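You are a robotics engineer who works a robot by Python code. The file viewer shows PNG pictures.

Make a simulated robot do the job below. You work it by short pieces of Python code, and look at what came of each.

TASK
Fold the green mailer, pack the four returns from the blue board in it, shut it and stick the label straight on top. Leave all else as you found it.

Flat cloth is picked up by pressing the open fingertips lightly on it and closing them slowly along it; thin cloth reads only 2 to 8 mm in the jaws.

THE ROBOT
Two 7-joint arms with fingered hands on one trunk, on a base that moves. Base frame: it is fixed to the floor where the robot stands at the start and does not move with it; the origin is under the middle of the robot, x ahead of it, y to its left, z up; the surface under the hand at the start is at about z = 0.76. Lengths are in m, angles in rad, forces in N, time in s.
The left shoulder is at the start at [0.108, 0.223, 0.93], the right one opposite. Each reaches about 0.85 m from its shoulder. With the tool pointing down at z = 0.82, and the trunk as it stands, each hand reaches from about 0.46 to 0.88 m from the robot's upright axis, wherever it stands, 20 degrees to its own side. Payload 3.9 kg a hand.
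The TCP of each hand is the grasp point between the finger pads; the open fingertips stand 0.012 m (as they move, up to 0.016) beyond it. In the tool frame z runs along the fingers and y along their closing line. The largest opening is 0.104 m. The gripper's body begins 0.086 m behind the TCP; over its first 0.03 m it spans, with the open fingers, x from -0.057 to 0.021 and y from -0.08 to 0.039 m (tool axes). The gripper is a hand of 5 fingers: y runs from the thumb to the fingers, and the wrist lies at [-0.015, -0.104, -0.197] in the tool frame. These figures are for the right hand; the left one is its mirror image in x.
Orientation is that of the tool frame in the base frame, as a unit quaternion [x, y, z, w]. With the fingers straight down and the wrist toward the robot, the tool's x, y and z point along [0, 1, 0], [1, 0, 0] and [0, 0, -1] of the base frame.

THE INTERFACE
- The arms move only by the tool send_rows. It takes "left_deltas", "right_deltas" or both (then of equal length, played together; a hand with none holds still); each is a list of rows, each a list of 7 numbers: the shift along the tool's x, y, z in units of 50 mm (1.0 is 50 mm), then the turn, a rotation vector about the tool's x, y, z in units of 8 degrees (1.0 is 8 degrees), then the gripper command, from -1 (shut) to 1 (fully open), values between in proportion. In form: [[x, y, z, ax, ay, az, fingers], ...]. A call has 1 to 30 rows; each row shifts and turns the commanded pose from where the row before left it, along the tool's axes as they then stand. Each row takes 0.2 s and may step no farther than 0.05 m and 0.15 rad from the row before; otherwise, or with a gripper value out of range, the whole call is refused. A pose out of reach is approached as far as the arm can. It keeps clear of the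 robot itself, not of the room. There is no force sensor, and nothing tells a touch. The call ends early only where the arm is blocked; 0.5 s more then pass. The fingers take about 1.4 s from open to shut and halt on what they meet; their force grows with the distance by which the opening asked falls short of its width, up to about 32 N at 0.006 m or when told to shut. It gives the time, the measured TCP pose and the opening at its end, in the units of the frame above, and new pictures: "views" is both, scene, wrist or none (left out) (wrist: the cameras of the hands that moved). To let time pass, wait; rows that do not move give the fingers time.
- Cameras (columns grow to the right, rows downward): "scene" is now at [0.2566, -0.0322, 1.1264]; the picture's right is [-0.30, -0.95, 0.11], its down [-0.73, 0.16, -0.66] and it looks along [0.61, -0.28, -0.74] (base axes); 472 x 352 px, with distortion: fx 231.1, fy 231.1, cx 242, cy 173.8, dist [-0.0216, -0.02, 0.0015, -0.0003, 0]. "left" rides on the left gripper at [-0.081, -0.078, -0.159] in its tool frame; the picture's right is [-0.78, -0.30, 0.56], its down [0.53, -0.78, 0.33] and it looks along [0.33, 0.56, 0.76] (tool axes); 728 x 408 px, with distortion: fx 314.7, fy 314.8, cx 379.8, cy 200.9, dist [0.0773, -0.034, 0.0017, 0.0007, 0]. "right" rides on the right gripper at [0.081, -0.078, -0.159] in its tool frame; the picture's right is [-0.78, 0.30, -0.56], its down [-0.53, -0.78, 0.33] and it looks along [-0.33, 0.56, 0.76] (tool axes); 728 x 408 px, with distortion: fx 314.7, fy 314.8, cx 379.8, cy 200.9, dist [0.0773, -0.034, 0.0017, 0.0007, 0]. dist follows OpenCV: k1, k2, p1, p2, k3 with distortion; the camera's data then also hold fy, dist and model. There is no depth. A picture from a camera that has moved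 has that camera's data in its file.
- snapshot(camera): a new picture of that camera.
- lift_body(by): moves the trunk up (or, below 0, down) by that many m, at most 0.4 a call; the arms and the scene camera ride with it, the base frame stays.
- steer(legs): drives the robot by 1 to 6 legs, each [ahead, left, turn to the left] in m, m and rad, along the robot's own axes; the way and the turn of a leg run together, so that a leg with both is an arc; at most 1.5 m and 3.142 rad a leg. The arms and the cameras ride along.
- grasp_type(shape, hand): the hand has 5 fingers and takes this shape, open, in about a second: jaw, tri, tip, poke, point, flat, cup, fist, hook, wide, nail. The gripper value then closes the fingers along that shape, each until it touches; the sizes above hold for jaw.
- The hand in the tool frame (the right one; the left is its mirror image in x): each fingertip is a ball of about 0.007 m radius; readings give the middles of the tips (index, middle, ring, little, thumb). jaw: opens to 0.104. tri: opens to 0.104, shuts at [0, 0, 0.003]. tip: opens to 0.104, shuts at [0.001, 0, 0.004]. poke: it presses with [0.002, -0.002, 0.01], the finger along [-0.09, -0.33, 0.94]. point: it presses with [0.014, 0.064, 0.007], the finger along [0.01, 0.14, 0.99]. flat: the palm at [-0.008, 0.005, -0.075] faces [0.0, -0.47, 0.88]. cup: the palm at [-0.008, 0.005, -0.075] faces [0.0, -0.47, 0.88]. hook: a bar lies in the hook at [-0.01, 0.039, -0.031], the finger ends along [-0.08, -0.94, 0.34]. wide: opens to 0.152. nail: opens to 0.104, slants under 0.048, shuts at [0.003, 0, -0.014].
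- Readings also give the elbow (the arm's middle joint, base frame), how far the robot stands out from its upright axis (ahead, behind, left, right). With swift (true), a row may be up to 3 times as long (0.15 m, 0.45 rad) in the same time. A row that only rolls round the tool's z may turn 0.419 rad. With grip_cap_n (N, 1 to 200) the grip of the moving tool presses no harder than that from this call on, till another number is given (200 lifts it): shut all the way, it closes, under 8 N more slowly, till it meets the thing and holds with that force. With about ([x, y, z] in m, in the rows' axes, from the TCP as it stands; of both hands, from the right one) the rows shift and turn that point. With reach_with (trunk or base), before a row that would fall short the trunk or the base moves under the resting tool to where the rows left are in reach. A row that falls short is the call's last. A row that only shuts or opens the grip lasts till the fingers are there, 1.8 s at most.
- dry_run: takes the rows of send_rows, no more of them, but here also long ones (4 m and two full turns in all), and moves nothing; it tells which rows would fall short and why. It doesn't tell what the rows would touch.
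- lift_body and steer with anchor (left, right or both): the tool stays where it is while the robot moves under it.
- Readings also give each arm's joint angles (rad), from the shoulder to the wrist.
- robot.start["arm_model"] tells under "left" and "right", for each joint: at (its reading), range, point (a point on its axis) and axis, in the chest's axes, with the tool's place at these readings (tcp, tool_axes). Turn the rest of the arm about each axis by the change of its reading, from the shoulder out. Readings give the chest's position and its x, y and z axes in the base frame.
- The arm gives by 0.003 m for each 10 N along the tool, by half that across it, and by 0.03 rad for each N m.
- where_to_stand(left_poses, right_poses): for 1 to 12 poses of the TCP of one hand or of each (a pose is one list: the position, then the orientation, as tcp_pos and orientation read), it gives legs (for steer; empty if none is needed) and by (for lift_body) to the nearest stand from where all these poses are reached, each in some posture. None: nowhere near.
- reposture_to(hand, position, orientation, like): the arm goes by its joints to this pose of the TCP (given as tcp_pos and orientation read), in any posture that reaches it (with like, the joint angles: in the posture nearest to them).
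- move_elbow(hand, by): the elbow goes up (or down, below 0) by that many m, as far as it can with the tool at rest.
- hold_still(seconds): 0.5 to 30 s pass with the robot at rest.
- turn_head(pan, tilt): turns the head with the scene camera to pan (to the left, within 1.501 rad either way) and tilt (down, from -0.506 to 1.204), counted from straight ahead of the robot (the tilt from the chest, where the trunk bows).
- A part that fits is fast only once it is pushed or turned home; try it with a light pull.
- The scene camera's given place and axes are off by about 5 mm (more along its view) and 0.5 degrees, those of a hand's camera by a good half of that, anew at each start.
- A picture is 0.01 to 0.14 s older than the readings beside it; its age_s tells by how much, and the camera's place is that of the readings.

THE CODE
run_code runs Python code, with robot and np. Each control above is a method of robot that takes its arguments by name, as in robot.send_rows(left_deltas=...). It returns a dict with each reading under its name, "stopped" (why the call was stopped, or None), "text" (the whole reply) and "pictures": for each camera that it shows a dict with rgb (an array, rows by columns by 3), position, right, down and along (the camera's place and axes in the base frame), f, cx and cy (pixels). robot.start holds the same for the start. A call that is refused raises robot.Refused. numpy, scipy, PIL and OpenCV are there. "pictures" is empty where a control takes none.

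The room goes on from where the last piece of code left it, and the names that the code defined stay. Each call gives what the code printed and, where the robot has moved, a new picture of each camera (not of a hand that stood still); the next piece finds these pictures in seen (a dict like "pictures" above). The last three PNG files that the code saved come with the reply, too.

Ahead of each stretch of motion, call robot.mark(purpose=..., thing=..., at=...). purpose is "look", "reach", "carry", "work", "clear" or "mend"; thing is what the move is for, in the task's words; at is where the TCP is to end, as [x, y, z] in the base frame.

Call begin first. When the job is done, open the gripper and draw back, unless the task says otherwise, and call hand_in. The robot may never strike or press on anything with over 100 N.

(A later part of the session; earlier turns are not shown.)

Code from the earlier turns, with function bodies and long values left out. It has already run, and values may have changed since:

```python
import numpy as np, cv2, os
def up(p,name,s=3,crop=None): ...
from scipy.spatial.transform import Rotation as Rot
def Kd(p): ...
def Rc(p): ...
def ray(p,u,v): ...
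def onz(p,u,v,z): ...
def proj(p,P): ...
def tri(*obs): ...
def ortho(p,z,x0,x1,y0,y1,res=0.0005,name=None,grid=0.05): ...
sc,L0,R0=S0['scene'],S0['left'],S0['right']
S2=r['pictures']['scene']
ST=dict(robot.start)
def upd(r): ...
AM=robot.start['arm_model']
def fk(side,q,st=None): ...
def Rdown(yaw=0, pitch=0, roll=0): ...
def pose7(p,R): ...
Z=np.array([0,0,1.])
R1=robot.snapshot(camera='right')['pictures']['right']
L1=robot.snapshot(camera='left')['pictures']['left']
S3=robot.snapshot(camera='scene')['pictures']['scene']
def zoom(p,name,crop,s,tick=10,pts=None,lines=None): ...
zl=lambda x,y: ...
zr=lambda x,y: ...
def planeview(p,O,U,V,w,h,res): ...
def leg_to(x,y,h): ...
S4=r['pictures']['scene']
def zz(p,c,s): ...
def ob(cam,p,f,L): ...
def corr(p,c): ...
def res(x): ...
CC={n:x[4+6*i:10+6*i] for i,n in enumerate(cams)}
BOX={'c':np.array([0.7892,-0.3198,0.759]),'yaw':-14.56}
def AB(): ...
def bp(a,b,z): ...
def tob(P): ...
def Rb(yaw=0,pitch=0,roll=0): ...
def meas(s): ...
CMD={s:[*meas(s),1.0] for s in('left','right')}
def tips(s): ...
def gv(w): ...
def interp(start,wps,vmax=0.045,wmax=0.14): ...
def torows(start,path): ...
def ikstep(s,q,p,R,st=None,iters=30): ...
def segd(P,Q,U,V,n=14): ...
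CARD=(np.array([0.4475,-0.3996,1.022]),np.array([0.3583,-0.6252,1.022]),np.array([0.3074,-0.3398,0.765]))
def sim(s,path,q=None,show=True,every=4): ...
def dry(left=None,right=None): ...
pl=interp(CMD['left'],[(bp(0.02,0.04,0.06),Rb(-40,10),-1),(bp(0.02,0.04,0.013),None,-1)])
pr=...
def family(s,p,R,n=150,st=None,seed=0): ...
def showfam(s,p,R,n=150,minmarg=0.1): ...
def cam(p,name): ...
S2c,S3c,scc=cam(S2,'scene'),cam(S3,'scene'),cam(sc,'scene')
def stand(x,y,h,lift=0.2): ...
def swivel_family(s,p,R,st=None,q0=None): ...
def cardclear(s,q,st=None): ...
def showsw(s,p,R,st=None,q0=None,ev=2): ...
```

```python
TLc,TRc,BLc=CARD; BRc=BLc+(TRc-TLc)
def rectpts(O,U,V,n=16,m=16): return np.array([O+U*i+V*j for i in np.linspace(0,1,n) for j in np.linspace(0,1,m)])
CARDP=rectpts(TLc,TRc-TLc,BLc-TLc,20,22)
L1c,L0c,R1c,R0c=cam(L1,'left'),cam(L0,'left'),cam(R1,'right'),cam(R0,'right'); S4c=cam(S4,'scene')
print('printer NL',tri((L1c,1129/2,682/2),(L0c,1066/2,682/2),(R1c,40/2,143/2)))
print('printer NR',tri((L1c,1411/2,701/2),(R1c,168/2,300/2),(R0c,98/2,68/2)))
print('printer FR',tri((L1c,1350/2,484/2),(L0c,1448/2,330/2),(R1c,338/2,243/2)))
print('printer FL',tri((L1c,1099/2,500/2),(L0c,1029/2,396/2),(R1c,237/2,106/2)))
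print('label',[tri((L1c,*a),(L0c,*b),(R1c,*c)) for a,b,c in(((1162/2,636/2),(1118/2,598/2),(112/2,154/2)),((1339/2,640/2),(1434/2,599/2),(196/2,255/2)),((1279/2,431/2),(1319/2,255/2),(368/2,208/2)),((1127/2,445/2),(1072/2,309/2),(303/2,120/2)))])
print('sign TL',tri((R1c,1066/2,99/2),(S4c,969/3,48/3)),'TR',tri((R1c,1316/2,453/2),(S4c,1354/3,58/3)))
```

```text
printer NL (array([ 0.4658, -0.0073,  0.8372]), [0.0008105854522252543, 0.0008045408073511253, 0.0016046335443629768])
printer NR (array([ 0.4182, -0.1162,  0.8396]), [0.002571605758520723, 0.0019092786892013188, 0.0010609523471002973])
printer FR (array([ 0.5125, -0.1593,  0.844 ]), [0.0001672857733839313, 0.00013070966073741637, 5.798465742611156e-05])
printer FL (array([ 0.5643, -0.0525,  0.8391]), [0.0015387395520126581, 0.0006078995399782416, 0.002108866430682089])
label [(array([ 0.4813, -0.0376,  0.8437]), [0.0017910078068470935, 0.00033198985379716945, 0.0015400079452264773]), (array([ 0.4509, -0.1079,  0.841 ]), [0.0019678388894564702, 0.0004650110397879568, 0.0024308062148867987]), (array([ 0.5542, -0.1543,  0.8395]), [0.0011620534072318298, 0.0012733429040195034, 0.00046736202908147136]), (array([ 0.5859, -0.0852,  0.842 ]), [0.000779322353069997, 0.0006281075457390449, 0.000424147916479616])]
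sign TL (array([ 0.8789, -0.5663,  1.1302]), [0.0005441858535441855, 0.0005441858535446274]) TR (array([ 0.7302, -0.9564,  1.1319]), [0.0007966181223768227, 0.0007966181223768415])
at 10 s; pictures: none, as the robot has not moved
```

```python
PRP=rectpts(np.array([0.4658,-0.0073,0.843]),np.array([0.4182-0.4658,-0.1162+0.0073,0]),np.array([0.125,-0.056,0]),10,12)
SIGNP=rectpts(np.array([0.8789,-0.5663,1.13]),np.array([0.7302-0.8789,-0.9564+0.5663,0]),np.array([-0.005,0,-0.3]),16,14)
def armpts(s,q,st=None):
    t,T,pts,_=fk(s,q,st)
    return np.vstack([np.linspace(pts[1],pts[3],10),np.linspace(pts[3],pts[5],12),np.linspace(pts[5],t+T@np.array([(-0.015 if s=='right' else 0.015),-0.035,-0.105]),5)])
def clear(s,q,st=None):
    P=armpts(s,q,st)
    return [float(np.linalg.norm(P[:,None]-O[None],axis=2).min()) for O in(CARDP,PRP,SIGNP)]+[float(P[:,2].min()-0.76)]
def fmt(s,q,st=None): return '%s elbow %s card/printer/sign/table %s'%(np.round(q,2),np.round(fk(s,q,st)[2][3],3),np.round(clear(s,q,st),3))
def showsw(s,p,R,st=None,q0=None,ev=2):
    f=swivel_family(s,p,R,st,q0)
    if not f: print('  out of reach')
    for q in f[::ev]: print('  ',fmt(s,q,st))
def sim(s,path,q=None,show=True,every=4,st=None):
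    q=ST[s+'_joint angles'] if q is None else q; mc=np.ones(4)*9; me=0
    for i,(p,R,g) in enumerate(path):
        q,e=ikstep(s,q,p,R,st); mc=np.minimum(mc,clear(s,q,st)); me=max(me,e)
        if show and (i%every==every-1 or i==len(path)-1): print(i,fmt(s,q,st),'err %.4f'%e)
    print(s,'rows',len(path),'min clear',np.round(mc,3),'max err %.4f'%me)
    return q
old=dict(BOX); st=stand(0.295,0.066,-0.368)
print('press now'); showsw('right',bp(0.0,0.05,0.013),Rb(0,0),st,[0.6,0.3,-0.3,1.3,0.5,-1.1,-0.1])
BOX.update(c=np.array([0.8426,-0.167,0.759]),yaw=-22)
print('press after'); showsw('right',bp(0.0,0.0,0.013),Rb(0,0),st,[0.6,0.3,-0.3,1.3,0.5,-1.1,-0.1])
print('left scoop'); showsw('left',bp(-0.14,0.085,0.0),Rb(0,15),st)
print('left flap'); showsw('left',bp(-0.03,0.27,0.0),Rb(-60,15),st)
print('left back ear'); showsw('left',bp(0.1,0.17,0.0),Rb(-45,15),st)
print('right flap'); showsw('right',bp(-0.03,-0.27,0.0),Rb(60,15),st,[0.6,0.3,-0.3,1.3,0.5,-1.1,-0.1])
BOX.update(old)
```

```text
3 -1.74  1.39  0.76 -0.84  1.13] elbow [ 0.445 -0.39   1.076] card/printer/sign/table [0.054 0.213 0.31  0.117]
   [ 1.12  0.53 -1.38  1.39  0.65 -0.98  0.93] elbow [ 0.425 -0.382  1.023] card/printer/sign/table [0.025 0.202 0.31  0.117]
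   [ 0.91  0.46 -1.03  1.39  0.52 -1.09  0.73] elbow [ 0.41  -0.356  0.971] card/printer/sign/table [0.031 0.183 0.31  0.117]
   [ 0.73  0.33 -0.69  1.39  0.35 -1.19  0.5 ] elbow [ 0.402 -0.312  0.927] card/printer/sign/table [0.065 0.155 0.31  0.117]
   [ 0.62  0.13 -0.38  1.39  0.17 -1.25  0.25] elbow [ 0.403 -0.253  0.896] card/printer/sign/table [0.12  0.12  0.31  0.117]
   [ 0.56 -0.09 -0.09  1.39 -0.03 -1.27 -0.01] elbow [ 0.415 -0.185  0.886] card/printer/sign/table [0.187 0.077 0.31  0.117]
   [ 0.58 -0.32  0.21  1.39 -0.23 -1.24 -0.27] elbow [ 0.436 -0.121  0.9  ] card/printer/sign/table [0.246 0.058 0.31  0.117]
press after
   [ 1.7   0.01 -2.45  1.23  1.09 -0.67  1.75] elbow [ 0.548 -0.258  1.173] card/printer/sign/table [0.224 0.21  0.405 0.117]
   [ 1.55  0.14 -2.12  1.23  0.91 -0.86  1.57] elbow [ 0.531 -0.295  1.126] card/printer/sign/table [0.169 0.21  0.405 0.117]
   [ 1.36  0.22 -1.78  1.23  0.73 -1.02  1.39] elbow [ 0.51  -0.31   1.072] card/printer/sign/table [0.12  0.201 0.405 0.117]
   [ 1.15  0.23 -1.44  1.23  0.54 -1.14  1.19] elbow [ 0.489 -0.305  1.017] card/printer/sign/table [0.104 0.174 0.405 0.117]
   [ 0.96  0.17 -1.11  1.23  0.33 -1.23  0.99] elbow [ 0.47  -0.28   0.968] card/printer/sign/table [0.119 0.14  0.405 0.117]
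   [ 0.8   0.05 -0.78  1.23  0.11 -1.28  0.76] elbow [ 0.455 -0.236  0.929] card/printer/sign/table [0.153 0.105 0.405 0.117]
   [ 0.67 -0.12 -0.47  1.23 -0.13 -1.28  0.53] elbow [ 0.446 -0.179  0.908] card/printer/sign/table [0.203 0.077 0.405 0.117]
   [ 0.6  -0.32 -0.17  1.24 -0.36 -1.22  0.29] elbow [ 0.445 -0.116  0.907] card/printer/sign/table [0.256 0.064 0.405 0.117]
left scoop
   [ 1.59  0.26 -2.41  1.93  0.25 -1.29  2.32] elbow [0.723 0.217 1.137] card/printer/sign/table [0.464 0.111 0.595 0.091]
   [ 1.38  0.43 -2.13  1.93  0.15 -1.35  2.04] elbow [0.717 0.273 1.077] card/printer/sign/table [0.464 0.111 0.595 0.091]
   [ 1.13  0.52 -1.83  1.93  0.04 -1.37  1.77] elbow [0.691 0.311 1.017] card/printer/sign/table [0.464 0.111 0.595 0.091]
   [ 0.86  0.55 -1.51  1.93 -0.06 -1.37  1.52] elbow [0.652 0.333 0.961] card/printer/sign/table [0.464 0.111 0.595 0.091]
   [ 0.6   0.49 -1.19  1.93 -0.16 -1.34  1.26] elbow [0.6   0.338 0.91 ] card/printer/sign/table [0.464 0.111 0.595 0.091]
   [ 0.36  0.37 -0.9   1.93 -0.26 -1.28  0.99] elbow [0.536 0.324 0.867] card/printer/sign/table [0.464 0.111 0.595 0.091]
   [ 0.17  0.17 -0.63  1.93 -0.35 -1.2   0.69] elbow [0.465 0.288 0.839] card/printer/sign/table [0.464 0.111 0.595 0.079]
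   [ 0.02 -0.08 -0.4   1.93 -0.4  -1.08  0.38] elbow [0.397 0.232 0.833] card/printer/sign/table [0.464 0.111 0.595 0.073]
   [-0.06 -0.35 -0.2   1.93 -0.42 -0.96  0.05] elbow [0.344 0.164 0.853] card/printer/sign/table [0.464 0.111 0.595 0.091]
left flap
   [ 1.27  0.8  -1.78  1.06  2.7  -0.65 -1.58] elbow [0.689 0.392 1.072] card/printer/sign/table [0.681 0.398 0.725 0.091]
   [ 1.11  0.81 -1.46  1.06  2.39 -0.72 -1.43] elbow [0.676 0.398 1.043] card/printer/sign/table [0.681 0.398 0.725 0.091]
   [ 0.94  0.77 -1.13  1.06  2.1  -0.82 -1.31] elbow [0.662 0.397 1.012] card/printer/sign/table [0.681 0.398 0.725 0.091]
   [ 0.8   0.7  -0.79  1.06  1.82 -0.96 -1.24] elbow [0.645 0.385 0.978] card/printer/sign/table [0.681 0.398 0.725 0.091]
   [ 0.69  0.57 -0.45  1.06  1.54 -1.12 -1.22] elbow [0.629 0.36  0.945] card/printer/sign/table [0.681 0.386 0.725 0.091]
   [ 0.63  0.41 -0.12  1.06  1.26 -1.3  -1.25] elbow [0.616 0.321 0.919] card/printer/sign/table [0.68  0.356 0.725 0.091]
   [ 0.64  0.24  0.19  1.06  0.97 -1.47 -1.34] elbow [0.608 0.272 0.906] card/printer/sign/table [0.664 0.316 0.725 0.091]
   [ 0.7   0.07  0.5   1.06  0.67 -1.6  -1.47] elbow [0.608 0.221 0.91 ] card/printer/sign/table [0.632 0.275 0.725 0.091]
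   [ 0.8  -0.06  0.8   1.06  0.36 -1.69 -1.62] elbow [0.615 0.177 0.929] card/printer/sign/table [0.596 0.244 0.725 0.091]
   [ 0.93 -0.16  1.11  1.06  0.05 -1.73 -1.8 ] elbow [0.628 0.142 0.96 ] card/printer/sign/table [0.569 0.234 0.725 0.091]
   [ 1.09 -0.2   1.42  1.06 -0.26 -1.71 -1.97] elbow [0.644 0.121 0.997] card/printer/sign/table [0.556 0.245 0.725 0.091]
   [ 1.25 -0.2   1.74  1.06 -0.55 -1.64 -2.13] elbow [0.664 0.114 1.039] card/printer/sign/table [0.558 0.274 0.713 0.091]
   [ 1.41 -0.15  2.07  1.06 -0.85 -1.53 -2.27] elbow [0.684 0.123 1.082] card/printer/sign/table [0.577 0.317 0.716 0.091]
   [ 1.54 -0.05  2.39  1.06 -1.13 -1.37 -2.37] elbow [0.703 0.148 1.12 ] card/printer/sign/table [0.612 0.365 0.725 0.091]
left back ear
   [ 1.26  0.25 -1.74  0.39  2.68 -0.61 -1.35] elbow [0.702 0.217 1.043] card/printer/sign/table [0.654 0.349 0.593 0.091]
   [ 1.2   0.25 -1.42  0.39  2.31 -0.65 -1.27] elbow [0.698 0.219 1.032] card/printer/sign/table [0.654 0.345 0.593 0.091]
   [ 1.14  0.24 -1.09  0.39  1.95 -0.7  -1.21] elbow [0.692 0.217 1.02 ] card/printer/sign/table [0.651 0.337 0.593 0.091]
   [ 1.09  0.2  -0.74  0.39  1.6  -0.77 -1.19] elbow [0.685 0.211 1.009] card/printer/sign/table [0.645 0.328 0.593 0.091]
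   [ 1.06  0.14 -0.39  0.39  1.26 -0.84 -1.21] elbow [0.679 0.2   1.001] card/printer/sign/table [0.637 0.316 0.593 0.091]
   [ 1.04  0.08 -0.03  0.39  0.93 -0.9  -1.25] elbow [0.673 0.187 0.998] card/printer/sign/table [0.625 0.304 0.593 0.091]
   [ 1.05  0.01  0.34  0.39  0.61 -0.96 -1.32] elbow [0.67  0.172 1.   ] card/printer/sign/table [0.612 0.292 0.593 0.091]
   [ 1.09 -0.05  0.7   0.39  0.29 -0.99 -1.4 ] elbow [0.668 0.158 1.006] card/printer/sign/table [0.6   0.285 0.593 0.091]
   [ 1.14 -0.09  1.07  0.39 -0.03 -1.   -1.49] elbow [0.67  0.147 1.017] card/printer/sign/table [0.59  0.284 0.593 0.091]
   [ 1.21 -0.12  1.44  0.39 -0.35 -0.98 -1.57] elbow [0.673 0.141 1.03 ] card/printer/sign/table [0.586 0.289 0.593 0.091]
   [ 1.28 -0.11  1.81  0.39 -0.66 -0.95 -1.65] elbow [0.679 0.14  1.044] card/printer/sign/table [0.587 0.298 0.593 0.091]
   [ 1.34 -0.08  2.18  0.39 -0.98 -0.89 -1.71] elbow [0.686 0.144 1.057] card/printer/sign/table [0.594 0.31  0.593 0.091]
right flap
   [ 1.24  0.87 -1.75  1.04  2.73 -0.7  -1.63] elbow [ 0.349 -0.446  1.073] card/printer/sign/table [0.012 0.312 0.228 0.091]
   [ 1.07  0.87 -1.42  1.04  2.43 -0.76 -1.48] elbow [ 0.335 -0.441  1.046] card/printer/sign/table [0.009 0.312 0.228 0.091]
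   [ 0.91  0.83 -1.08  1.04  2.14 -0.86 -1.37] elbow [ 0.326 -0.43   1.015] card/printer/sign/table [0.005 0.312 0.228 0.091]
   [ 0.76  0.75 -0.74  1.04  1.86 -0.99 -1.3 ] elbow [ 0.323 -0.412  0.982] card/printer/sign/table [0.008 0.312 0.228 0.091]
   [ 0.66  0.62 -0.4   1.04  1.58 -1.15 -1.27] elbow [ 0.33  -0.384  0.949] card/printer/sign/table [0.013 0.285 0.228 0.091]
   [ 0.61  0.46 -0.07  1.04  1.29 -1.32 -1.29] elbow [ 0.348 -0.348  0.923] card/printer/sign/table [0.002 0.249 0.228 0.091]
   [ 0.63  0.29  0.24  1.04  1.   -1.49 -1.37] elbow [ 0.377 -0.31   0.91 ] card/printer/sign/table [0.04  0.205 0.228 0.091]
   [ 0.7   0.14  0.54  1.04  0.69 -1.63 -1.49] elbow [ 0.413 -0.276  0.913] card/printer/sign/table [0.078 0.163 0.228 0.091]
   [ 0.8   0.01  0.84  1.04  0.37 -1.72 -1.65] elbow [ 0.45 -0.25  0.93] card/printer/sign/table [0.105 0.14  0.228 0.091]
   [ 0.94 -0.08  1.14  1.04  0.06 -1.76 -1.82] elbow [ 0.483 -0.236  0.96 ] card/printer/sign/table [0.12  0.143 0.228 0.091]
   [ 1.09 -0.12  1.45  1.04 -0.26 -1.74 -1.99] elbow [ 0.51  -0.233  0.997] card/printer/sign/table [0.127 0.168 0.228 0.091]
   [ 1.25 -0.12  1.76  1.04 -0.57 -1.67 -2.15] elbow [ 0.529 -0.241  1.038] card/printer/sign/table [0.126 0.207 0.228 0.091]
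   [ 1.4  -0.06  2.08  1.04 -0.87 -1.55 -2.29] elbow [ 0.536 -0.262  1.081] card/printer/sign/table [0.122 0.249 0.228 0.091]
   [ 1.54  0.04  2.39  1.04 -1.16 -1.4  -2.38] elbow [ 0.531 -0.292  1.119] card/printer/sign/table [0.116 0.286 0.228 0.091]
at 10 s; pictures: none, as the robot has not moved
```

```python
qn=np.array(ST['right_joint angles'])
for zt in(0.2,0.28,0.34):
  P=bp(0.03,0.01,zt); R=Rb(0,0)
  for q in swivel_family('right',P,R,st,[0.9,0.2,-0.5,1.5,0.3,-1.5,0.3])[::2]:
    Q=np.linspace(qn,q,25); cl=np.array([clear('right',k,st) for k in Q]).min(0)
    tp=np.array([fk('right',k,st)[0] for k in Q]); d=tp[-1]-tp[0]; dev=np.linalg.norm(np.cross(tp-tp[0],d/np.linalg.norm(d)),axis=1).max()
    tc=np.linalg.norm(tp[:,None]-CARDP[None],axis=2).min(); ts=np.linalg.norm(tp[:,None]-SIGNP[None],axis=2).min()
    print(zt,np.round(q,2),'minclear',np.round(cl,3),'dev %.2f zmin %.2f tcp-card %.2f tcp-sign %.2f'%(dev,tp[:,2].min(),tc,ts))
```

```text
0.2 [ 2.11  0.43 -2.43  1.43  1.59 -0.58  0.95] minclear [0.117 0.352 0.261 0.301] dev 0.25 zmin 0.96 tcp-card 0.15 tcp-sign 0.25
0.2 [ 1.94  0.56 -2.1   1.43  1.38 -0.79  0.92] minclear [0.118 0.359 0.261 0.304] dev 0.25 zmin 0.96 tcp-card 0.16 tcp-sign 0.25
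0.2 [ 1.72  0.62 -1.75  1.43  1.2  -0.99  0.84] minclear [0.109 0.359 0.23  0.304] dev 0.26 zmin 0.96 tcp-card 0.16 tcp-sign 0.18
0.2 [ 1.5   0.62 -1.39  1.43  1.03 -1.17  0.75] minclear [0.088 0.349 0.203 0.304] dev 0.28 zmin 0.96 tcp-card 0.16 tcp-sign 0.12
0.2 [ 1.29  0.55 -1.04  1.43  0.85 -1.33  0.62] minclear [0.052 0.324 0.187 0.296] dev 0.29 zmin 0.96 tcp-card 0.16 tcp-sign 0.09
0.2 [ 1.11  0.42 -0.71  1.43  0.64 -1.48  0.46] minclear [0.021 0.278 0.178 0.258] dev 0.31 zmin 0.96 tcp-card 0.16 tcp-sign 0.07
0.2 [ 0.99  0.25 -0.4   1.43  0.4  -1.6   0.26] minclear [0.014 0.217 0.174 0.223] dev 0.32 zmin 0.96 tcp-card 0.16 tcp-sign 0.08
0.2 [ 0.94  0.04 -0.13  1.43  0.14 -1.66  0.04] minclear [0.016 0.161 0.176 0.199] dev 0.32 zmin 0.96 tcp-card 0.16 tcp-sign 0.09
0.2 [ 0.94 -0.18  0.14  1.43 -0.14 -1.66 -0.2 ] minclear [0.014 0.134 0.179 0.189] dev 0.32 zmin 0.96 tcp-card 0.16 tcp-sign 0.11
0.28 [ 2.29  0.37 -2.51  1.4   1.92 -0.62  0.72] minclear [0.133 0.364 0.262 0.352] dev 0.25 zmin 1.03 tcp-card 0.16 tcp-sign 0.26
0.28 [ 2.15  0.51 -2.21  1.4   1.65 -0.81  0.79] minclear [0.138 0.364 0.262 0.355] dev 0.25 zmin 1.04 tcp-card 0.16 tcp-sign 0.26
0.28 [ 1.96  0.59 -1.87  1.4   1.43 -1.01  0.78] minclear [0.134 0.363 0.249 0.352] dev 0.26 zmin 1.04 tcp-card 0.16 tcp-sign 0.21
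0.28 [ 1.74  0.61 -1.52  1.4   1.23 -1.2   0.73] minclear [0.121 0.36  0.224 0.343] dev 0.28 zmin 1.04 tcp-card 0.16 tcp-sign 0.15
0.28 [ 1.53  0.57 -1.17  1.4   1.04 -1.38  0.64] minclear [0.094 0.35  0.206 0.325] dev 0.30 zmin 1.04 tcp-card 0.16 tcp-sign 0.11
0.28 [ 1.34  0.47 -0.83  1.4   0.82 -1.55  0.52] minclear [0.056 0.327 0.193 0.298] dev 0.32 zmin 1.04 tcp-card 0.16 tcp-sign 0.09
0.28 [ 1.2   0.31 -0.52  1.4   0.57 -1.68  0.35] minclear [0.026 0.274 0.186 0.267] dev 0.33 zmin 1.04 tcp-card 0.16 tcp-sign 0.08
0.28 [ 1.13  0.13 -0.25  1.4   0.29 -1.78  0.15] minclear [0.021 0.219 0.183 0.24 ] dev 0.34 zmin 1.04 tcp-card 0.16 tcp-sign 0.09
0.28 [ 1.1  -0.08  0.02  1.4  -0.01 -1.81 -0.08] minclear [0.018 0.185 0.18  0.224] dev 0.34 zmin 1.04 tcp-card 0.16 tcp-sign 0.10
0.28 [ 1.13 -0.28  0.28  1.4  -0.3  -1.77 -0.3 ] minclear [0.022 0.175 0.182 0.217] dev 0.33 zmin 1.04 tcp-card 0.16 tcp-sign 0.11
0.34 [ 2.37  0.37 -2.48  1.33  2.07 -0.73  0.59] minclear [0.141 0.364 0.271 0.356] dev 0.24 zmin 1.09 tcp-card 0.16 tcp-sign 0.26
0.34 [ 2.23  0.49 -2.19  1.33  1.78 -0.91  0.68] minclear [0.146 0.365 0.271 0.358] dev 0.25 zmin 1.10 tcp-card 0.16 tcp-sign 0.26
0.34 [ 2.05  0.57 -1.85  1.33  1.53 -1.1   0.69] minclear [0.144 0.364 0.256 0.356] dev 0.27 zmin 1.10 tcp-card 0.16 tcp-sign 0.20
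0.34 [ 1.84  0.58 -1.5   1.33  1.32 -1.28  0.67] minclear [0.131 0.362 0.236 0.348] dev 0.29 zmin 1.10 tcp-card 0.16 tcp-sign 0.16
0.34 [ 1.64  0.54 -1.15  1.33  1.1  -1.46  0.6 ] minclear [0.106 0.355 0.221 0.333] dev 0.31 zmin 1.10 tcp-card 0.16 tcp-sign 0.13
0.34 [ 1.47  0.44 -0.82  1.33  0.86 -1.63  0.49] minclear [0.073 0.339 0.211 0.311] dev 0.33 zmin 1.10 tcp-card 0.16 tcp-sign 0.11
0.34 [ 1.34  0.29 -0.51  1.33  0.6  -1.77  0.33] minclear [0.04  0.302 0.204 0.285] dev 0.35 zmin 1.10 tcp-card 0.16 tcp-sign 0.09
0.34 [ 1.27  0.11 -0.23  1.33  0.3  -1.86  0.14] minclear [0.028 0.254 0.197 0.263] dev 0.36 zmin 1.10 tcp-card 0.16 tcp-sign 0.10
0.34 [ 1.25 -0.08  0.03  1.33 -0.01 -1.89 -0.07] minclear [0.022 0.225 0.194 0.247] dev 0.36 zmin 1.10 tcp-card 0.16 tcp-sign 0.10
0.34 [ 1.28 -0.27  0.29  1.33 -0.32 -1.85 -0.29] minclear [0.025 0.213 0.194 0.24 ] dev 0.35 zmin 1.10 tcp-card 0.16 tcp-sign 0.11
at 10 s; pictures: none, as the robot has not moved
```

```python
hd=-0.368; Rz=Rot.from_euler('z',hd).as_matrix(); O=np.array([0.295,0.066,0])
resu=[]
for xp,yp,z in [(0.5,-0.25,1.15),(0.55,-0.25,1.1),(0.45,-0.2,1.15),(0.5,-0.15,1.1),(0.6,-0.2,1.1),(0.5,-0.3,1.2),(0.4,-0.2,1.1)]:
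  for pit in(0,25):
    P=O+Rz@np.array([xp,yp,z]); R=Rb(0,pit)
    for q in swivel_family('right',P,R,st,[2.0,0.6,-2.0,1.5,1.4,-1.0,0.7])[:9:2]:
        Q=np.linspace(qn,q,20); cl=np.array([clear('right',k,st) for k in Q]).min(0)
        tp=np.array([fk('right',k,st)[0] for k in Q]); d=tp[-1]-tp[0]; dev=np.linalg.norm(np.cross(tp-tp[0],d/np.linalg.norm(d)),axis=1).max()
        tc=np.linalg.norm(tp[:,None]-CARDP[None],axis=2).min(); ts=np.linalg.norm(tp[:,None]-SIGNP[None],axis=2).min()
        resu.append((dev,(xp,yp,z,pit),q,cl,tp[:,2].min(),tc,ts))
for r_ in sorted(resu,key=lambda r:r[0])[:14]: print('dev %.2f'%r_[0],r_[1],np.round(r_[2],2),np.round(r_[3],3),np.round(r_[4:],2))
```

```text
dev 0.23 (0.6, -0.2, 1.1, 25) [ 2.45  0.69 -2.47  1.87  0.84 -0.6   1.57] [0.177 0.366 0.296 0.375] [1.1  0.16 0.25]
dev 0.23 (0.6, -0.2, 1.1, 25) [ 2.24  0.83 -2.15  1.87  0.87 -0.77  1.34] [0.18  0.366 0.296 0.377] [1.1  0.16 0.25]
dev 0.24 (0.6, -0.2, 1.1, 25) [ 1.98  0.9  -1.8   1.87  0.85 -0.92  1.17] [0.174 0.366 0.296 0.374] [1.1  0.16 0.25]
dev 0.24 (0.55, -0.25, 1.1, 25) [ 2.33  1.06 -2.18  2.04  0.88 -0.79  1.23] [0.204 0.366 0.319 0.392] [1.1  0.16 0.26]
dev 0.24 (0.55, -0.25, 1.1, 25) [ 2.57  0.94 -2.51  2.04  0.84 -0.64  1.42] [0.202 0.366 0.319 0.389] [1.1  0.16 0.26]
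dev 0.25 (0.55, -0.25, 1.1, 25) [ 2.04  1.13 -1.82  2.04  0.88 -0.91  1.1 ] [0.199 0.366 0.319 0.389] [1.1  0.16 0.25]
dev 0.25 (0.6, -0.2, 1.1, 25) [ 1.7   0.91 -1.44  1.87  0.81 -1.06  1.02] [0.157 0.366 0.295 0.363] [1.1  0.16 0.23]
dev 0.25 (0.5, -0.15, 1.1, 25) [ 2.34  0.84 -2.13  2.24  0.8  -1.04  1.6 ] [0.197 0.357 0.406 0.381] [1.1  0.16 0.36]
dev 0.25 (0.5, -0.15, 1.1, 25) [ 2.58  0.69 -2.43  2.24  0.77 -0.86  1.81] [0.194 0.357 0.406 0.379] [1.1  0.16 0.36]
dev 0.25 (0.6, -0.2, 1.1, 0) [ 2.4   0.53 -2.4   1.48  1.89 -0.78  0.66] [0.16  0.366 0.272 0.366] [1.1  0.16 0.25]
dev 0.25 (0.5, -0.25, 1.15, 25) [ 2.77  1.04 -2.48  2.17  1.07 -0.78  1.23] [0.231 0.366 0.376 0.398] [1.15 0.16 0.3 ]
dev 0.25 (0.55, -0.25, 1.1, 25) [ 1.73  1.14 -1.46  2.04  0.87 -1.02  0.99] [0.185 0.366 0.319 0.382] [1.1  0.16 0.24]
dev 0.26 (0.5, -0.15, 1.1, 25) [ 2.06  0.92 -1.8   2.24  0.79 -1.19  1.43] [0.19  0.357 0.406 0.378] [1.1  0.16 0.36]
dev 0.26 (0.5, -0.25, 1.15, 25) [ 2.49  1.16 -2.13  2.17  1.06 -0.93  1.12] [0.235 0.366 0.376 0.4  ] [1.15 0.16 0.3 ]
at 10 s; pictures: none, as the robot has not moved
```

```python
resu=[]
for zt in(0.2,0.28,0.34):
    P=bp(0.03,0.01,zt); R=Rb(0,0)
    for q in swivel_family('right',P,R,st,[2.0,0.6,-2.0,1.4,-1.7,1.0,-2.3])[:11:2]:
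        Q=np.linspace(qn,q,20); cl=np.array([clear('right',k,st) for k in Q]).min(0)
        tp=np.array([fk('right',k,st)[0] for k in Q]); d=tp[-1]-tp[0]; dev=np.linalg.norm(np.cross(tp-tp[0],d/np.linalg.norm(d)),axis=1).max()
        tc=np.linalg.norm(tp[:,None]-CARDP[None],axis=2).min(); ts=np.linalg.norm(tp[:,None]-SIGNP[None],axis=2).min()
        print('dev %.2f'%dev,zt,np.round(q,2),np.round(cl,3),np.round([tp[:,2].min(),tc,ts],2))
P1=bp(0.03,0.01,0.28); R1_=Rb(0,0); P2=bp(0.03,0.01,0.013)
BOX.update(c=np.array([0.8426,-0.167,0.759]),yaw=-22); P3=bp(0.03,0.01,0.013); R3=Rb(); BOX.update(old)
for q0 in([1.96,0.59,-1.87,1.4,-1.71,1.01,-2.36],[2.15,0.51,-2.21,1.4,-1.49,0.81,-2.35]):
    sim('right',interp((P1,R1_,0),[(P2,None,0),(P3,R3,0)]),q=q0,every=2,st=st)
```

```text
dev 0.13 0.2 [ 2.15  0.38 -2.51  1.43 -1.48  0.52 -2.2 ] [0.116 0.293 0.261 0.274] [0.93 0.13 0.25]
dev 0.06 0.2 [ 1.99  0.53 -2.19  1.43 -1.71  0.74 -2.21] [0.119 0.323 0.261 0.293] [0.95 0.13 0.25]
dev 0.05 0.2 [ 1.78  0.61 -1.85  1.43 -1.89  0.94 -2.27] [0.113 0.343 0.261 0.302] [0.96 0.13 0.25]
dev 0.07 0.2 [ 1.56  0.63 -1.49  1.43 -2.06  1.12 -2.37] [0.096 0.353 0.247 0.304] [0.96 0.14 0.25]
dev 0.09 0.2 [ 1.34  0.58 -1.13  1.43 -2.24  1.29 -2.48] [0.064 0.334 0.237 0.304] [0.96 0.14 0.23]
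dev 0.11 0.2 [ 1.15  0.47 -0.8   1.43 -2.44  1.44 -2.63] [0.027 0.292 0.23  0.269] [0.96 0.14 0.22]
dev 0.12 0.28 [ 2.26  0.41 -2.44  1.4  -1.3   0.67 -2.39] [0.135 0.338 0.262 0.341] [1.   0.13 0.26]
dev 0.07 0.28 [ 2.1   0.53 -2.13  1.4  -1.56  0.87 -2.35] [0.138 0.364 0.262 0.355] [1.02 0.14 0.26]
dev 0.05 0.28 [ 1.9   0.6  -1.78  1.4  -1.77  1.06 -2.37] [0.132 0.363 0.262 0.35 ] [1.03 0.14 0.26]
dev 0.07 0.28 [ 1.68  0.61 -1.43  1.4  -1.96  1.25 -2.43] [0.115 0.358 0.248 0.339] [1.03 0.14 0.25]
dev 0.09 0.28 [ 1.47  0.55 -1.08  1.4  -2.16  1.42 -2.53] [0.084 0.345 0.238 0.319] [1.03 0.14 0.23]
dev 0.11 0.28 [ 1.3   0.43 -0.75  1.4  -2.38  1.58 -2.66] [0.045 0.317 0.23  0.29 ] [1.03 0.15 0.22]
dev 0.12 0.34 [ 2.33  0.41 -2.39  1.33 -1.18  0.78 -2.52] [0.143 0.365 0.271 0.357] [1.05 0.14 0.26]
dev 0.07 0.34 [ 2.18  0.52 -2.08  1.33 -1.45  0.97 -2.45] [0.147 0.365 0.271 0.358] [1.07 0.14 0.26]
dev 0.05 0.34 [ 1.98  0.58 -1.74  1.33 -1.68  1.16 -2.45] [0.141 0.364 0.264 0.354] [1.08 0.14 0.26]
dev 0.07 0.34 [ 1.77  0.58 -1.39  1.33 -1.89  1.34 -2.49] [0.124 0.36  0.25  0.344] [1.08 0.15 0.25]
dev 0.09 0.34 [ 1.58  0.51 -1.04  1.33 -2.11  1.52 -2.58] [0.096 0.351 0.241 0.326] [1.08 0.15 0.23]
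dev 0.11 0.34 [ 1.42  0.39 -0.71  1.33 -2.36  1.68 -2.7 ] [0.062 0.331 0.233 0.302] [1.08 0.15 0.22]
1 [ 1.83  0.59 -1.95  1.43 -1.86  0.87 -2.24] elbow [ 0.437 -0.406  1.211] card/printer/sign/table [0.183 0.354 0.261 0.295] err 0.0000
3 [ 1.68  0.56 -2.    1.37 -2.02  0.74 -2.13] elbow [ 0.45  -0.4    1.168] card/printer/sign/table [0.137 0.302 0.26  0.206] err 0.0000
5 [ 1.5   0.49 -2.03  1.23 -2.16  0.61 -2.04] elbow [ 0.464 -0.384  1.118] card/printer/sign/table [0.094 0.248 0.26  0.117] err 0.0000
7 [ 1.48  0.31 -1.99  1.18 -2.23  0.76 -1.86] elbow [ 0.5   -0.34   1.108] card/printer/sign/table [0.117 0.228 0.326 0.117] err 0.0000
9 [ 1.45  0.1  -1.96  1.04 -2.22  0.87 -1.77] elbow [ 0.533 -0.28   1.097] card/printer/sign/table [0.165 0.221 0.398 0.117] err 0.0000
right rows 10 min clear [0.094 0.221 0.26  0.117] max err 0.0000
1 [ 2.03  0.48 -2.3   1.43 -1.67  0.66 -2.18] elbow [ 0.447 -0.379  1.266] card/printer/sign/table [0.227 0.354 0.261 0.295] err 0.0000
3 [ 1.87  0.44 -2.36  1.37 -1.87  0.53 -1.99] elbow [ 0.47  -0.374  1.221] card/printer/sign/table [0.184 0.302 0.26  0.206] err 0.0000
5 [ 1.67  0.38 -2.38  1.23 -2.06  0.44 -1.84] elbow [ 0.488 -0.362  1.161] card/printer/sign/table [0.141 0.251 0.26  0.117] err 0.0000
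7 [ 1.63  0.21 -2.31  1.18 -2.09  0.6  -1.69] elbow [ 0.52  -0.318  1.151] card/printer/sign/table [0.169 0.236 0.326 0.117] err 0.0000
9 [ 1.59  0.02 -2.27  1.04 -2.02  0.72 -1.64] elbow [ 0.547 -0.259  1.136] card/printer/sign/table [0.203 0.23  0.398 0.117] err 0.0000
right rows 10 min clear [0.141 0.23  0.26  0.117] max err 0.0001
at 10 s; pictures: none, as the robot has not moved
```

```python
def brief(r,sides=('left','right')):
    print('t',r.get('clock'),'stopped',r.get('stopped'))
    for s in sides:
        p,R=meas(s); dv=Rot.from_matrix(R@CMD[s][1].T).as_rotvec()
        A,B=AB(); d=p-CMD[s][0]
        print(s,'tcp(box)',np.round(tob(p),4),'off mm(a,b,z)',np.round(np.array([d@A,d@B,d[2]])*1000,1),'rot',np.round(dv,3),'w',ST[s+'_grip_width'])
        print('    q',ST[s+'_joint angles'],'clear',np.round(clear(s,ST[s+'_joint angles']),3))
PIC={}
def getpics(r):
    for k,v in r.get('pictures',{}).items(): PIC[k]=cam(v,k)
def snap(*names):
    for n in names: getpics(robot.snapshot(camera=n))
    return [PIC[n] for n in names]
def resync(s): p,R=meas(s); CMD[s]=[p,R,CMD[s][2]]
def play(left=None,right=None,quiet=False,**kw):
    paths={s:list(p) for s,p in(('left',left),('right',right)) if p}
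    n=max(map(len,paths.values()))
    for s in paths: paths[s]+=[paths[s][-1]]*(n-len(paths[s]))
    for i in range(0,n,30):
        a={s+'_deltas':torows(CMD[s],paths[s][i:i+30]) for s in paths}
        r=upd(robot.send_rows(**a,**kw)); getpics(r)
        for s in paths: CMD[s]=list(paths[s][i:i+30][-1])
        if r['stopped']:
            print('STOPPED',r['text']); break
    if not quiet: brief(r,tuple(paths))
    return r
def go(left=None,right=None,vmax=0.045,wmax=0.14,**kw):
    return play(interp(CMD['left'],left,vmax,wmax) if left else None,interp(CMD['right'],right,vmax,wmax) if right else None,**kw)
NEW={'c':np.array([0.8426,-0.167,0.759]),'yaw':-22.}
BOX.update(NEW); Pl=bp(-0.14,0.11,0.17); Rl=Rb(0,15); BOX.update(old)
robot.mark(purpose="reach",thing="front wall of the green mailer",at=list(map(float,Pl)))
r=upd(robot.steer(legs=[leg_to(0.295,0.066,-0.368)])); print(r['stopped'],r['clock'],ST['robot x, y, heading'])
resync('left');resync('right')
r=upd(robot.grasp_type(shape='nail',hand='left')); print(ST['left_fingertips'],ST['left_grip_width'])
pl=interp(CMD['left'],[(Pl,Rl,gv(0.044))]); sim('left',pl)
r=play(left=pl); print(ST['left_fingertips'])
```

```text
None 11.3 [0.2976, 0.068, -0.372]
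[[0.0011, 0.0582, 0.0019], [0.0087, -0.0039, -0.0464], [0.025, -0.0074, -0.0544], [0.0374, -0.0092, -0.0561], [0.0004, -0.0587, 0.0017]] 0.0975
3 [ 1.21  0.48 -1.06  2.11  0.56 -1.81  1.19] elbow [0.708 0.292 1.05 ] card/printer/sign/table [0.485 0.293 0.58  0.29 ] err 0.0000
5 [ 1.03  0.62 -1.19  2.25  0.29 -1.68  1.28] elbow [0.682 0.343 1.011] card/printer/sign/table [0.491 0.228 0.616 0.251] err 0.0000
left rows 6 min clear [0.485 0.228 0.532 0.251] max err 0.0000
t 14.7 stopped None
left tcp(box) [-0.1115  0.2907  0.1709] off mm(a,b,z) [-0.2  2.2  0.9] rot [ 0.004 -0.002  0.003] w 0.0439
    q [1.203, 0.667, -1.379, 2.251, 0.363, -1.621, 1.424] clear [0.494 0.229 0.619 0.262]
[[-0.0008, 0.029, -0.0131], [0.0087, -0.0042, -0.0474], [0.0252, -0.007, -0.0554], [0.0374, -0.0079, -0.0616], [-0.0011, -0.0299, -0.0151]]
at 15 s; pictures: scene, right, left
```

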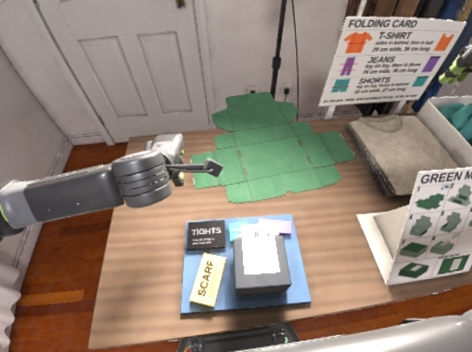

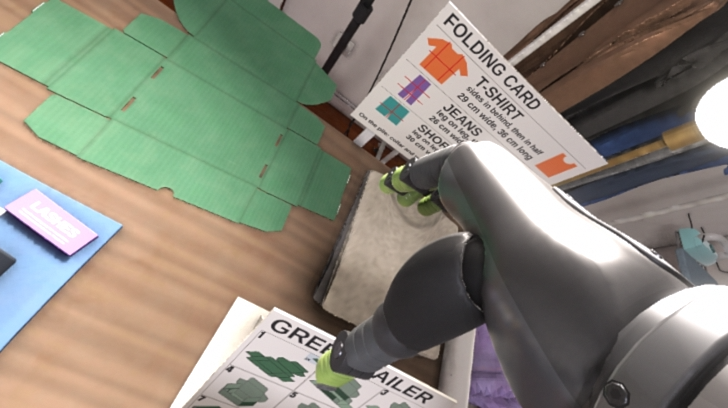

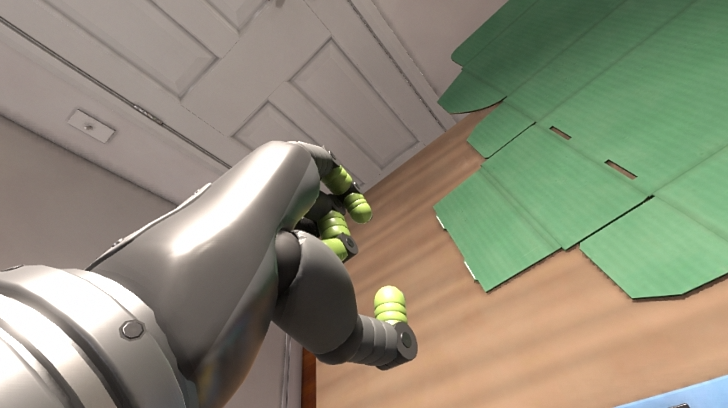

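```python
def intool(s,p,u,v,x):
    o,w=ray(p,u,v); P,R=meas(s); o=R.T@(o-P); w=R.T@w; return o+w*(x-o[0])/w[0]
Lp=PIC['left']
zoom(Lp,'a.png',(280,130,450,390),5,pts=tips('left'))
for nm,uv,x in(('tip',(390,300),-0.001),('tipend',(390,285),-0.001),('hub',(405,340),-0.009),('knuckle',(410,357),-0.005),('idx tip',(359,210),-0.001),('idx dip',(343,180),-0.001)): print(nm,intool('left',Lp,*uv,x))
P1=bp(0.03,0.01,0.28)
robot.mark(purpose="reach",thing="floor of the green mailer",at=list(map(float,bp(0.03,0.01,0.015))))
r=upd(robot.reposture_to(hand='right',position=list(map(float,P1)),orientation=pose7(P1,Rb())[3:],like=[2.1,0.53,-2.13,1.4,-1.56,0.87,-2.35]))
CMD['right']=[P1,Rb(),1.0]; brief(r)
```

```text
Traceback (most recent call last):
  File "code23", line 4, in <module>
    Lp=PIC['left']
       ~~~^^^^^^^^
KeyError: 'left'
at 15 s; pictures: none, as the robot has not moved
```

```python
def grab():
    for k,v in seen.items(): PIC[k]=cam(v,k)
Lp,=snap('left')
zoom(Lp,'a.png',(280,130,450,390),5,pts=tips('left'))
for nm,uv,x in(('tip',(390,300),-0.001),('tipend',(390,285),-0.001),('hub',(405,340),-0.009),('knuckle',(410,357),-0.005),('idx tip',(359,210),-0.001),('idx dip',(343,180),-0.001)): print(nm,intool('left',Lp,*uv,x))
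P1=bp(0.03,0.01,0.28)
robot.mark(purpose="reach",thing="floor of the green mailer",at=list(map(float,bp(0.03,0.01,0.015))))
r=upd(robot.reposture_to(hand='right',position=list(map(float,P1)),orientation=pose7(P1,Rb())[3:],like=[2.1,0.53,-2.13,1.4,-1.56,0.87,-2.35]))
CMD['right']=[P1,Rb(),1.0]; brief(r)
```

```text
tip [-0.001  -0.0296 -0.0108]
tipend [-0.001  -0.0204 -0.0053]
hub [-0.009  -0.0529 -0.0239]
knuckle [-0.005  -0.0587 -0.0169]
idx tip [-0.001   0.0293 -0.0128]
idx dip [-0.001   0.0507 -0.0208]
t 20.0 stopped None
left tcp(box) [-0.1102  0.2917  0.1698] off mm(a,b,z) [ 1.1  3.2 -0.2] rot [ 0.001 -0.001  0.002] w 0.0442
    q [1.199, 0.667, -1.375, 2.253, 0.361, -1.623, 1.421] clear [0.495 0.231 0.619 0.262]
right tcp(box) [0.0291 0.0093 0.2814] off mm(a,b,z) [-0.9 -0.7  1.4] rot [0.002 0.001 0.   ] w 0.1035
    q [2.079, 0.553, -2.075, 1.408, -1.593, 0.902, -2.346] clear [0.249 0.367 0.263 0.387]
at 20 s; pictures: scene, right, a.png
```

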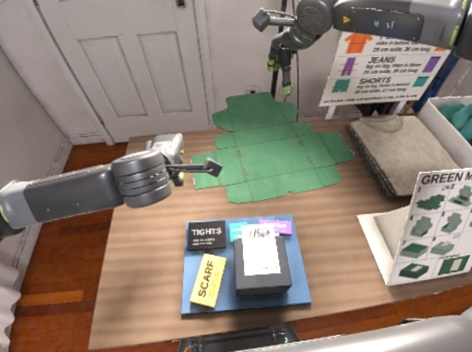

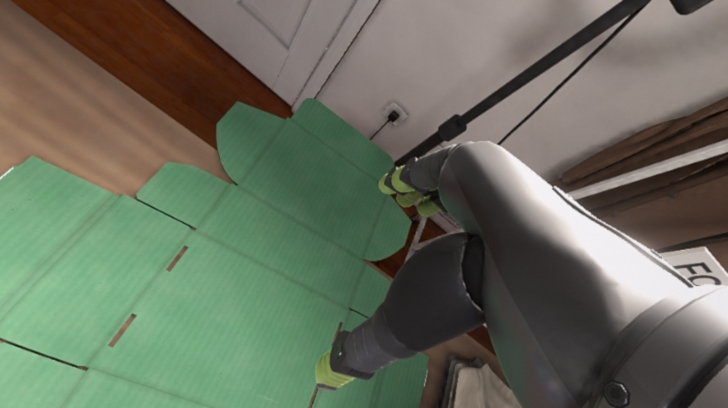

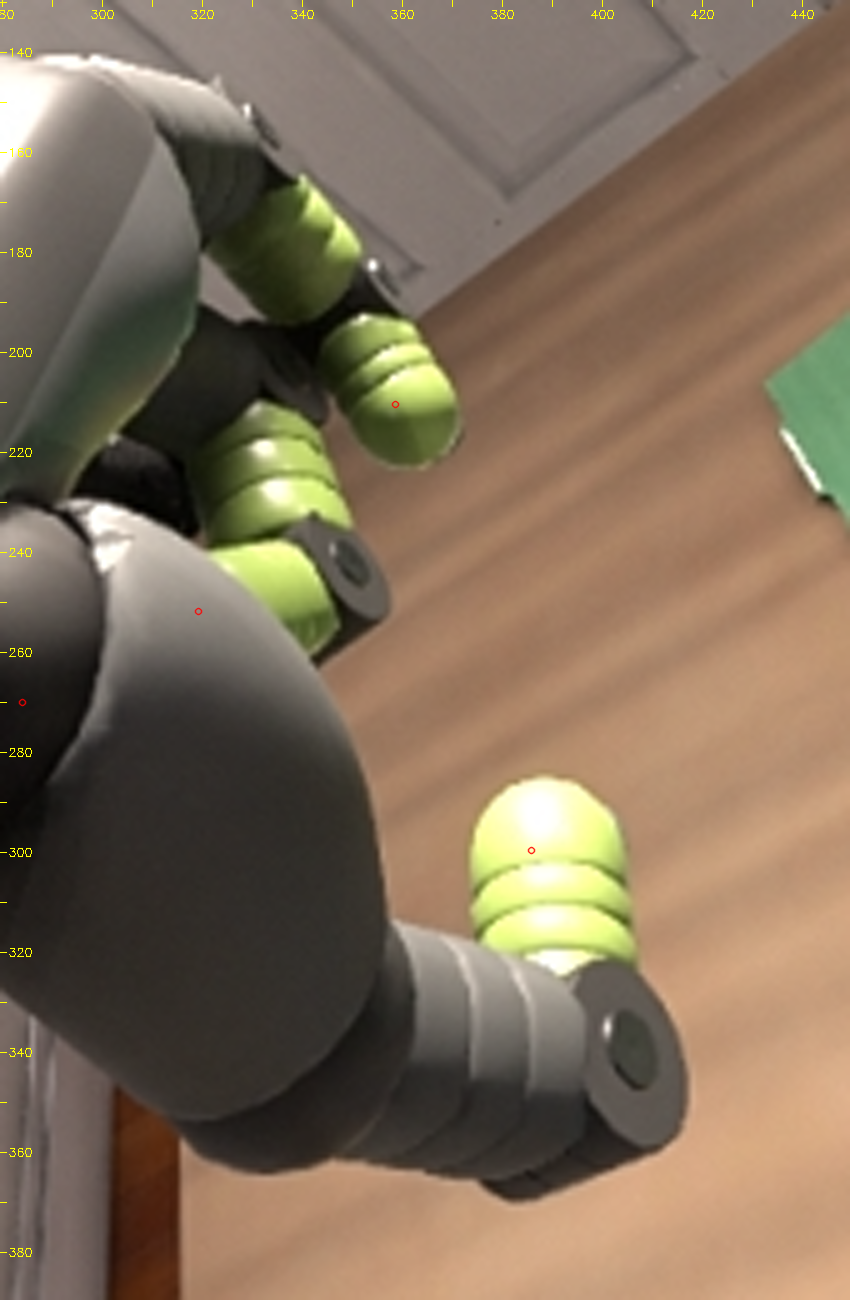

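```python
pr=interp(CMD['right'],[(bp(0.03,0.01,0.07),None,gv(0.035),5),(bp(0.03,0.01,0.026),None,None,3)]); sim('right',pr,show=False)
r=play(right=pr,views='both'); print(ST['right_fingertips']); print(tob(tips('right')))
def blanklines():
    L=[]
    def seg(a1,b1,a2,b2):
        for sb in(1,-1): L.append((bp(a1,sb*b1,0.0025),bp(a2,sb*b2,0.0025)))
    for sa in(1,-1):
        seg(sa*.0784,0,sa*.0784,.116); seg(sa*.0774,.116,sa*.0774,.1966); seg(sa*.0703,.204,sa*.0703,.2787); seg(sa*.0255,.112,sa*.0555,.112); seg(sa*.08,.187,sa*.1368,.187); seg(sa*.0784,.116,sa*.155,.116)
    seg(-.0703,.2787,.0703,.2787); seg(-.155,.012,-.155,.116); seg(.157,0,.157,.108)
    return L
zoom(PIC['right'],'a.png',(0,0,728,408),2,tick=0,pts=tips('right'),lines=blanklines())
zoom(PIC['left'],'b.png',(364,0,728,408),3,tick=0,pts=tips('right'),lines=blanklines())
```

```text
right rows 8 min clear [0.127 0.257 0.26  0.13 ] max err 0.0000
t 22.1 stopped None
right tcp(box) [0.0299 0.0087 0.0256] off mm(a,b,z) [-0.1 -1.3 -0.4] rot [0.    0.003 0.003] w 0.0339
    q [1.595, 0.471, -2.15, 1.264, -2.101, 0.576, -1.99] clear [0.118 0.257 0.261 0.132]
[[0.0064, 0.0241, 0.0039], [-0.0113, 0.0235, 0.0041], [-0.0269, 0.026, 0.0004], [-0.0428, 0.0265, -0.0121], [0.0002, -0.0241, 0.0033]]
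[[ 0.0539  0.0152  0.0216]
 [ 0.0534 -0.0025  0.0214]
 [ 0.056  -0.0181  0.0251]
 [ 0.0565 -0.034   0.0376]
 [ 0.0058  0.0088  0.0224]]
at 22 s; pictures: scene, right, a.png, b.png
```

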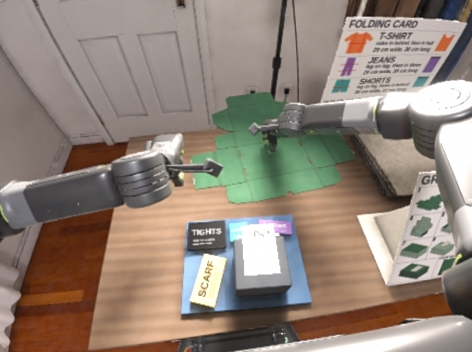

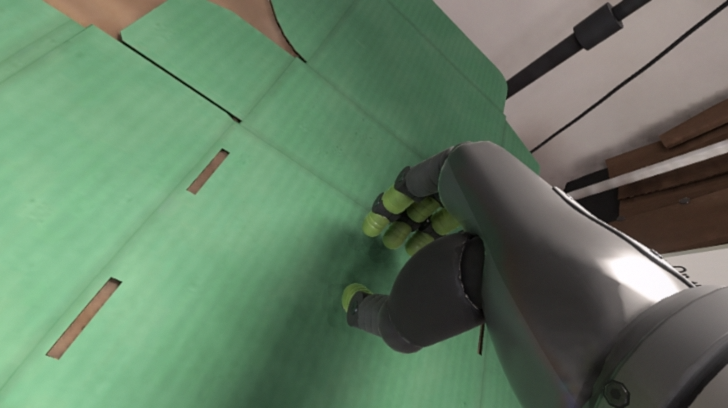

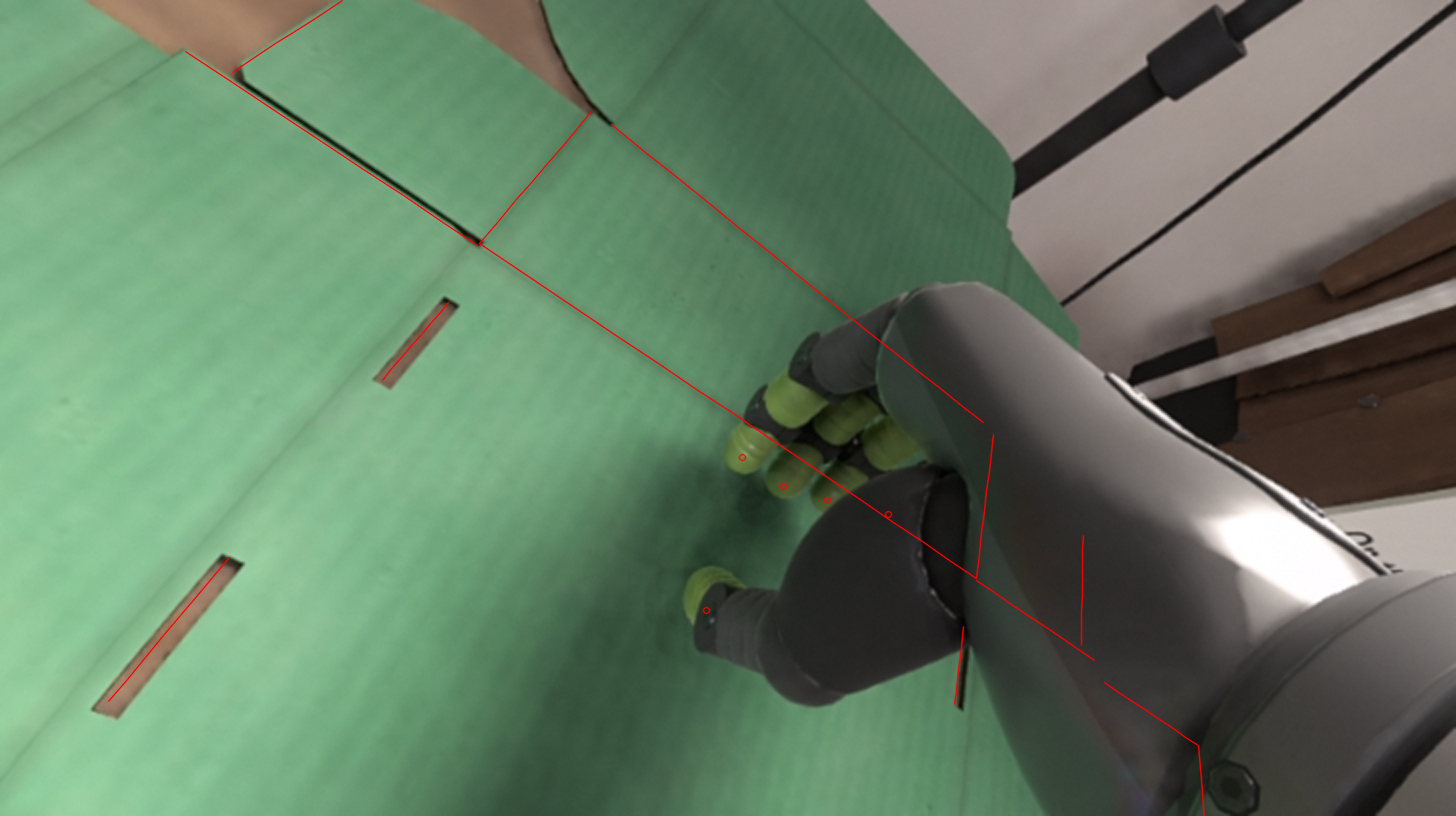

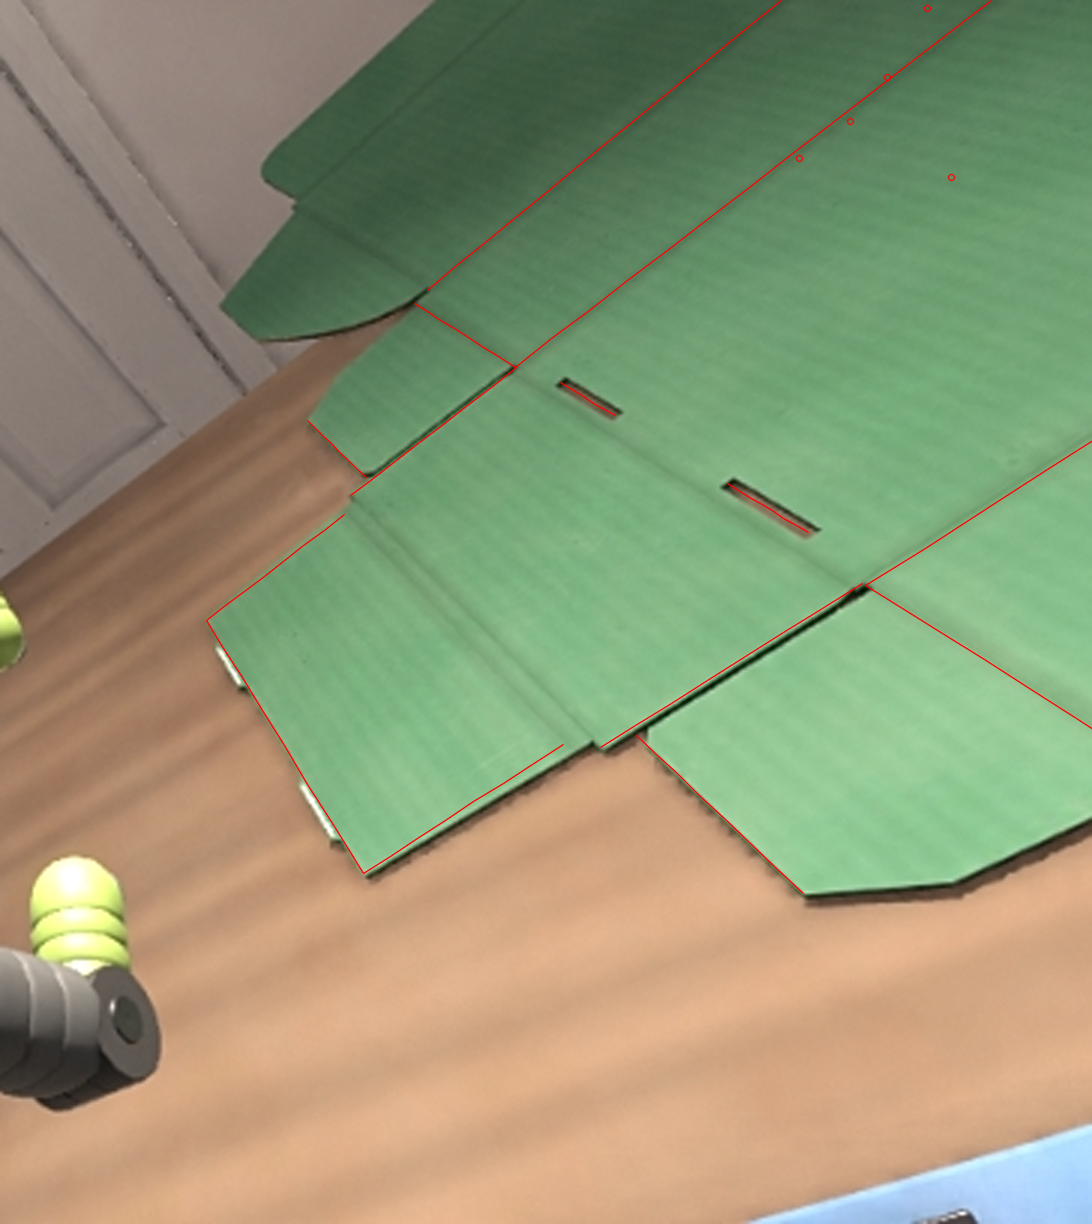

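```python
r=go(right=[(bp(0.03,0.01,0.016),None,None,1),(bp(0.03,0.01,0.0105),None,None,2)],views='wrist'); print(ST['right_fingertips']); print(tob(tips('right')))
```

```text
t 23.1 stopped None
right tcp(box) [0.0311 0.0104 0.0162] off mm(a,b,z) [1.1 0.4 5.7] rot [ 0.002 -0.003 -0.002] w 0.0361
    q [1.569, 0.461, -2.147, 1.237, -2.124, 0.56, -1.974] clear [0.113 0.252 0.259 0.123]
[[0.0065, 0.0235, 0.0038], [-0.0109, 0.0248, 0.004], [-0.0265, 0.0251, 0.0001], [-0.0428, 0.0265, -0.0121], [-0.0001, -0.0255, 0.0024]]
[[ 0.0546  0.0169  0.0125]
 [ 0.0559 -0.0005  0.0122]
 [ 0.0561 -0.0161  0.0161]
 [ 0.0574 -0.0325  0.0282]
 [ 0.0056  0.0104  0.0137]]
at 23 s; pictures: scene, right
```

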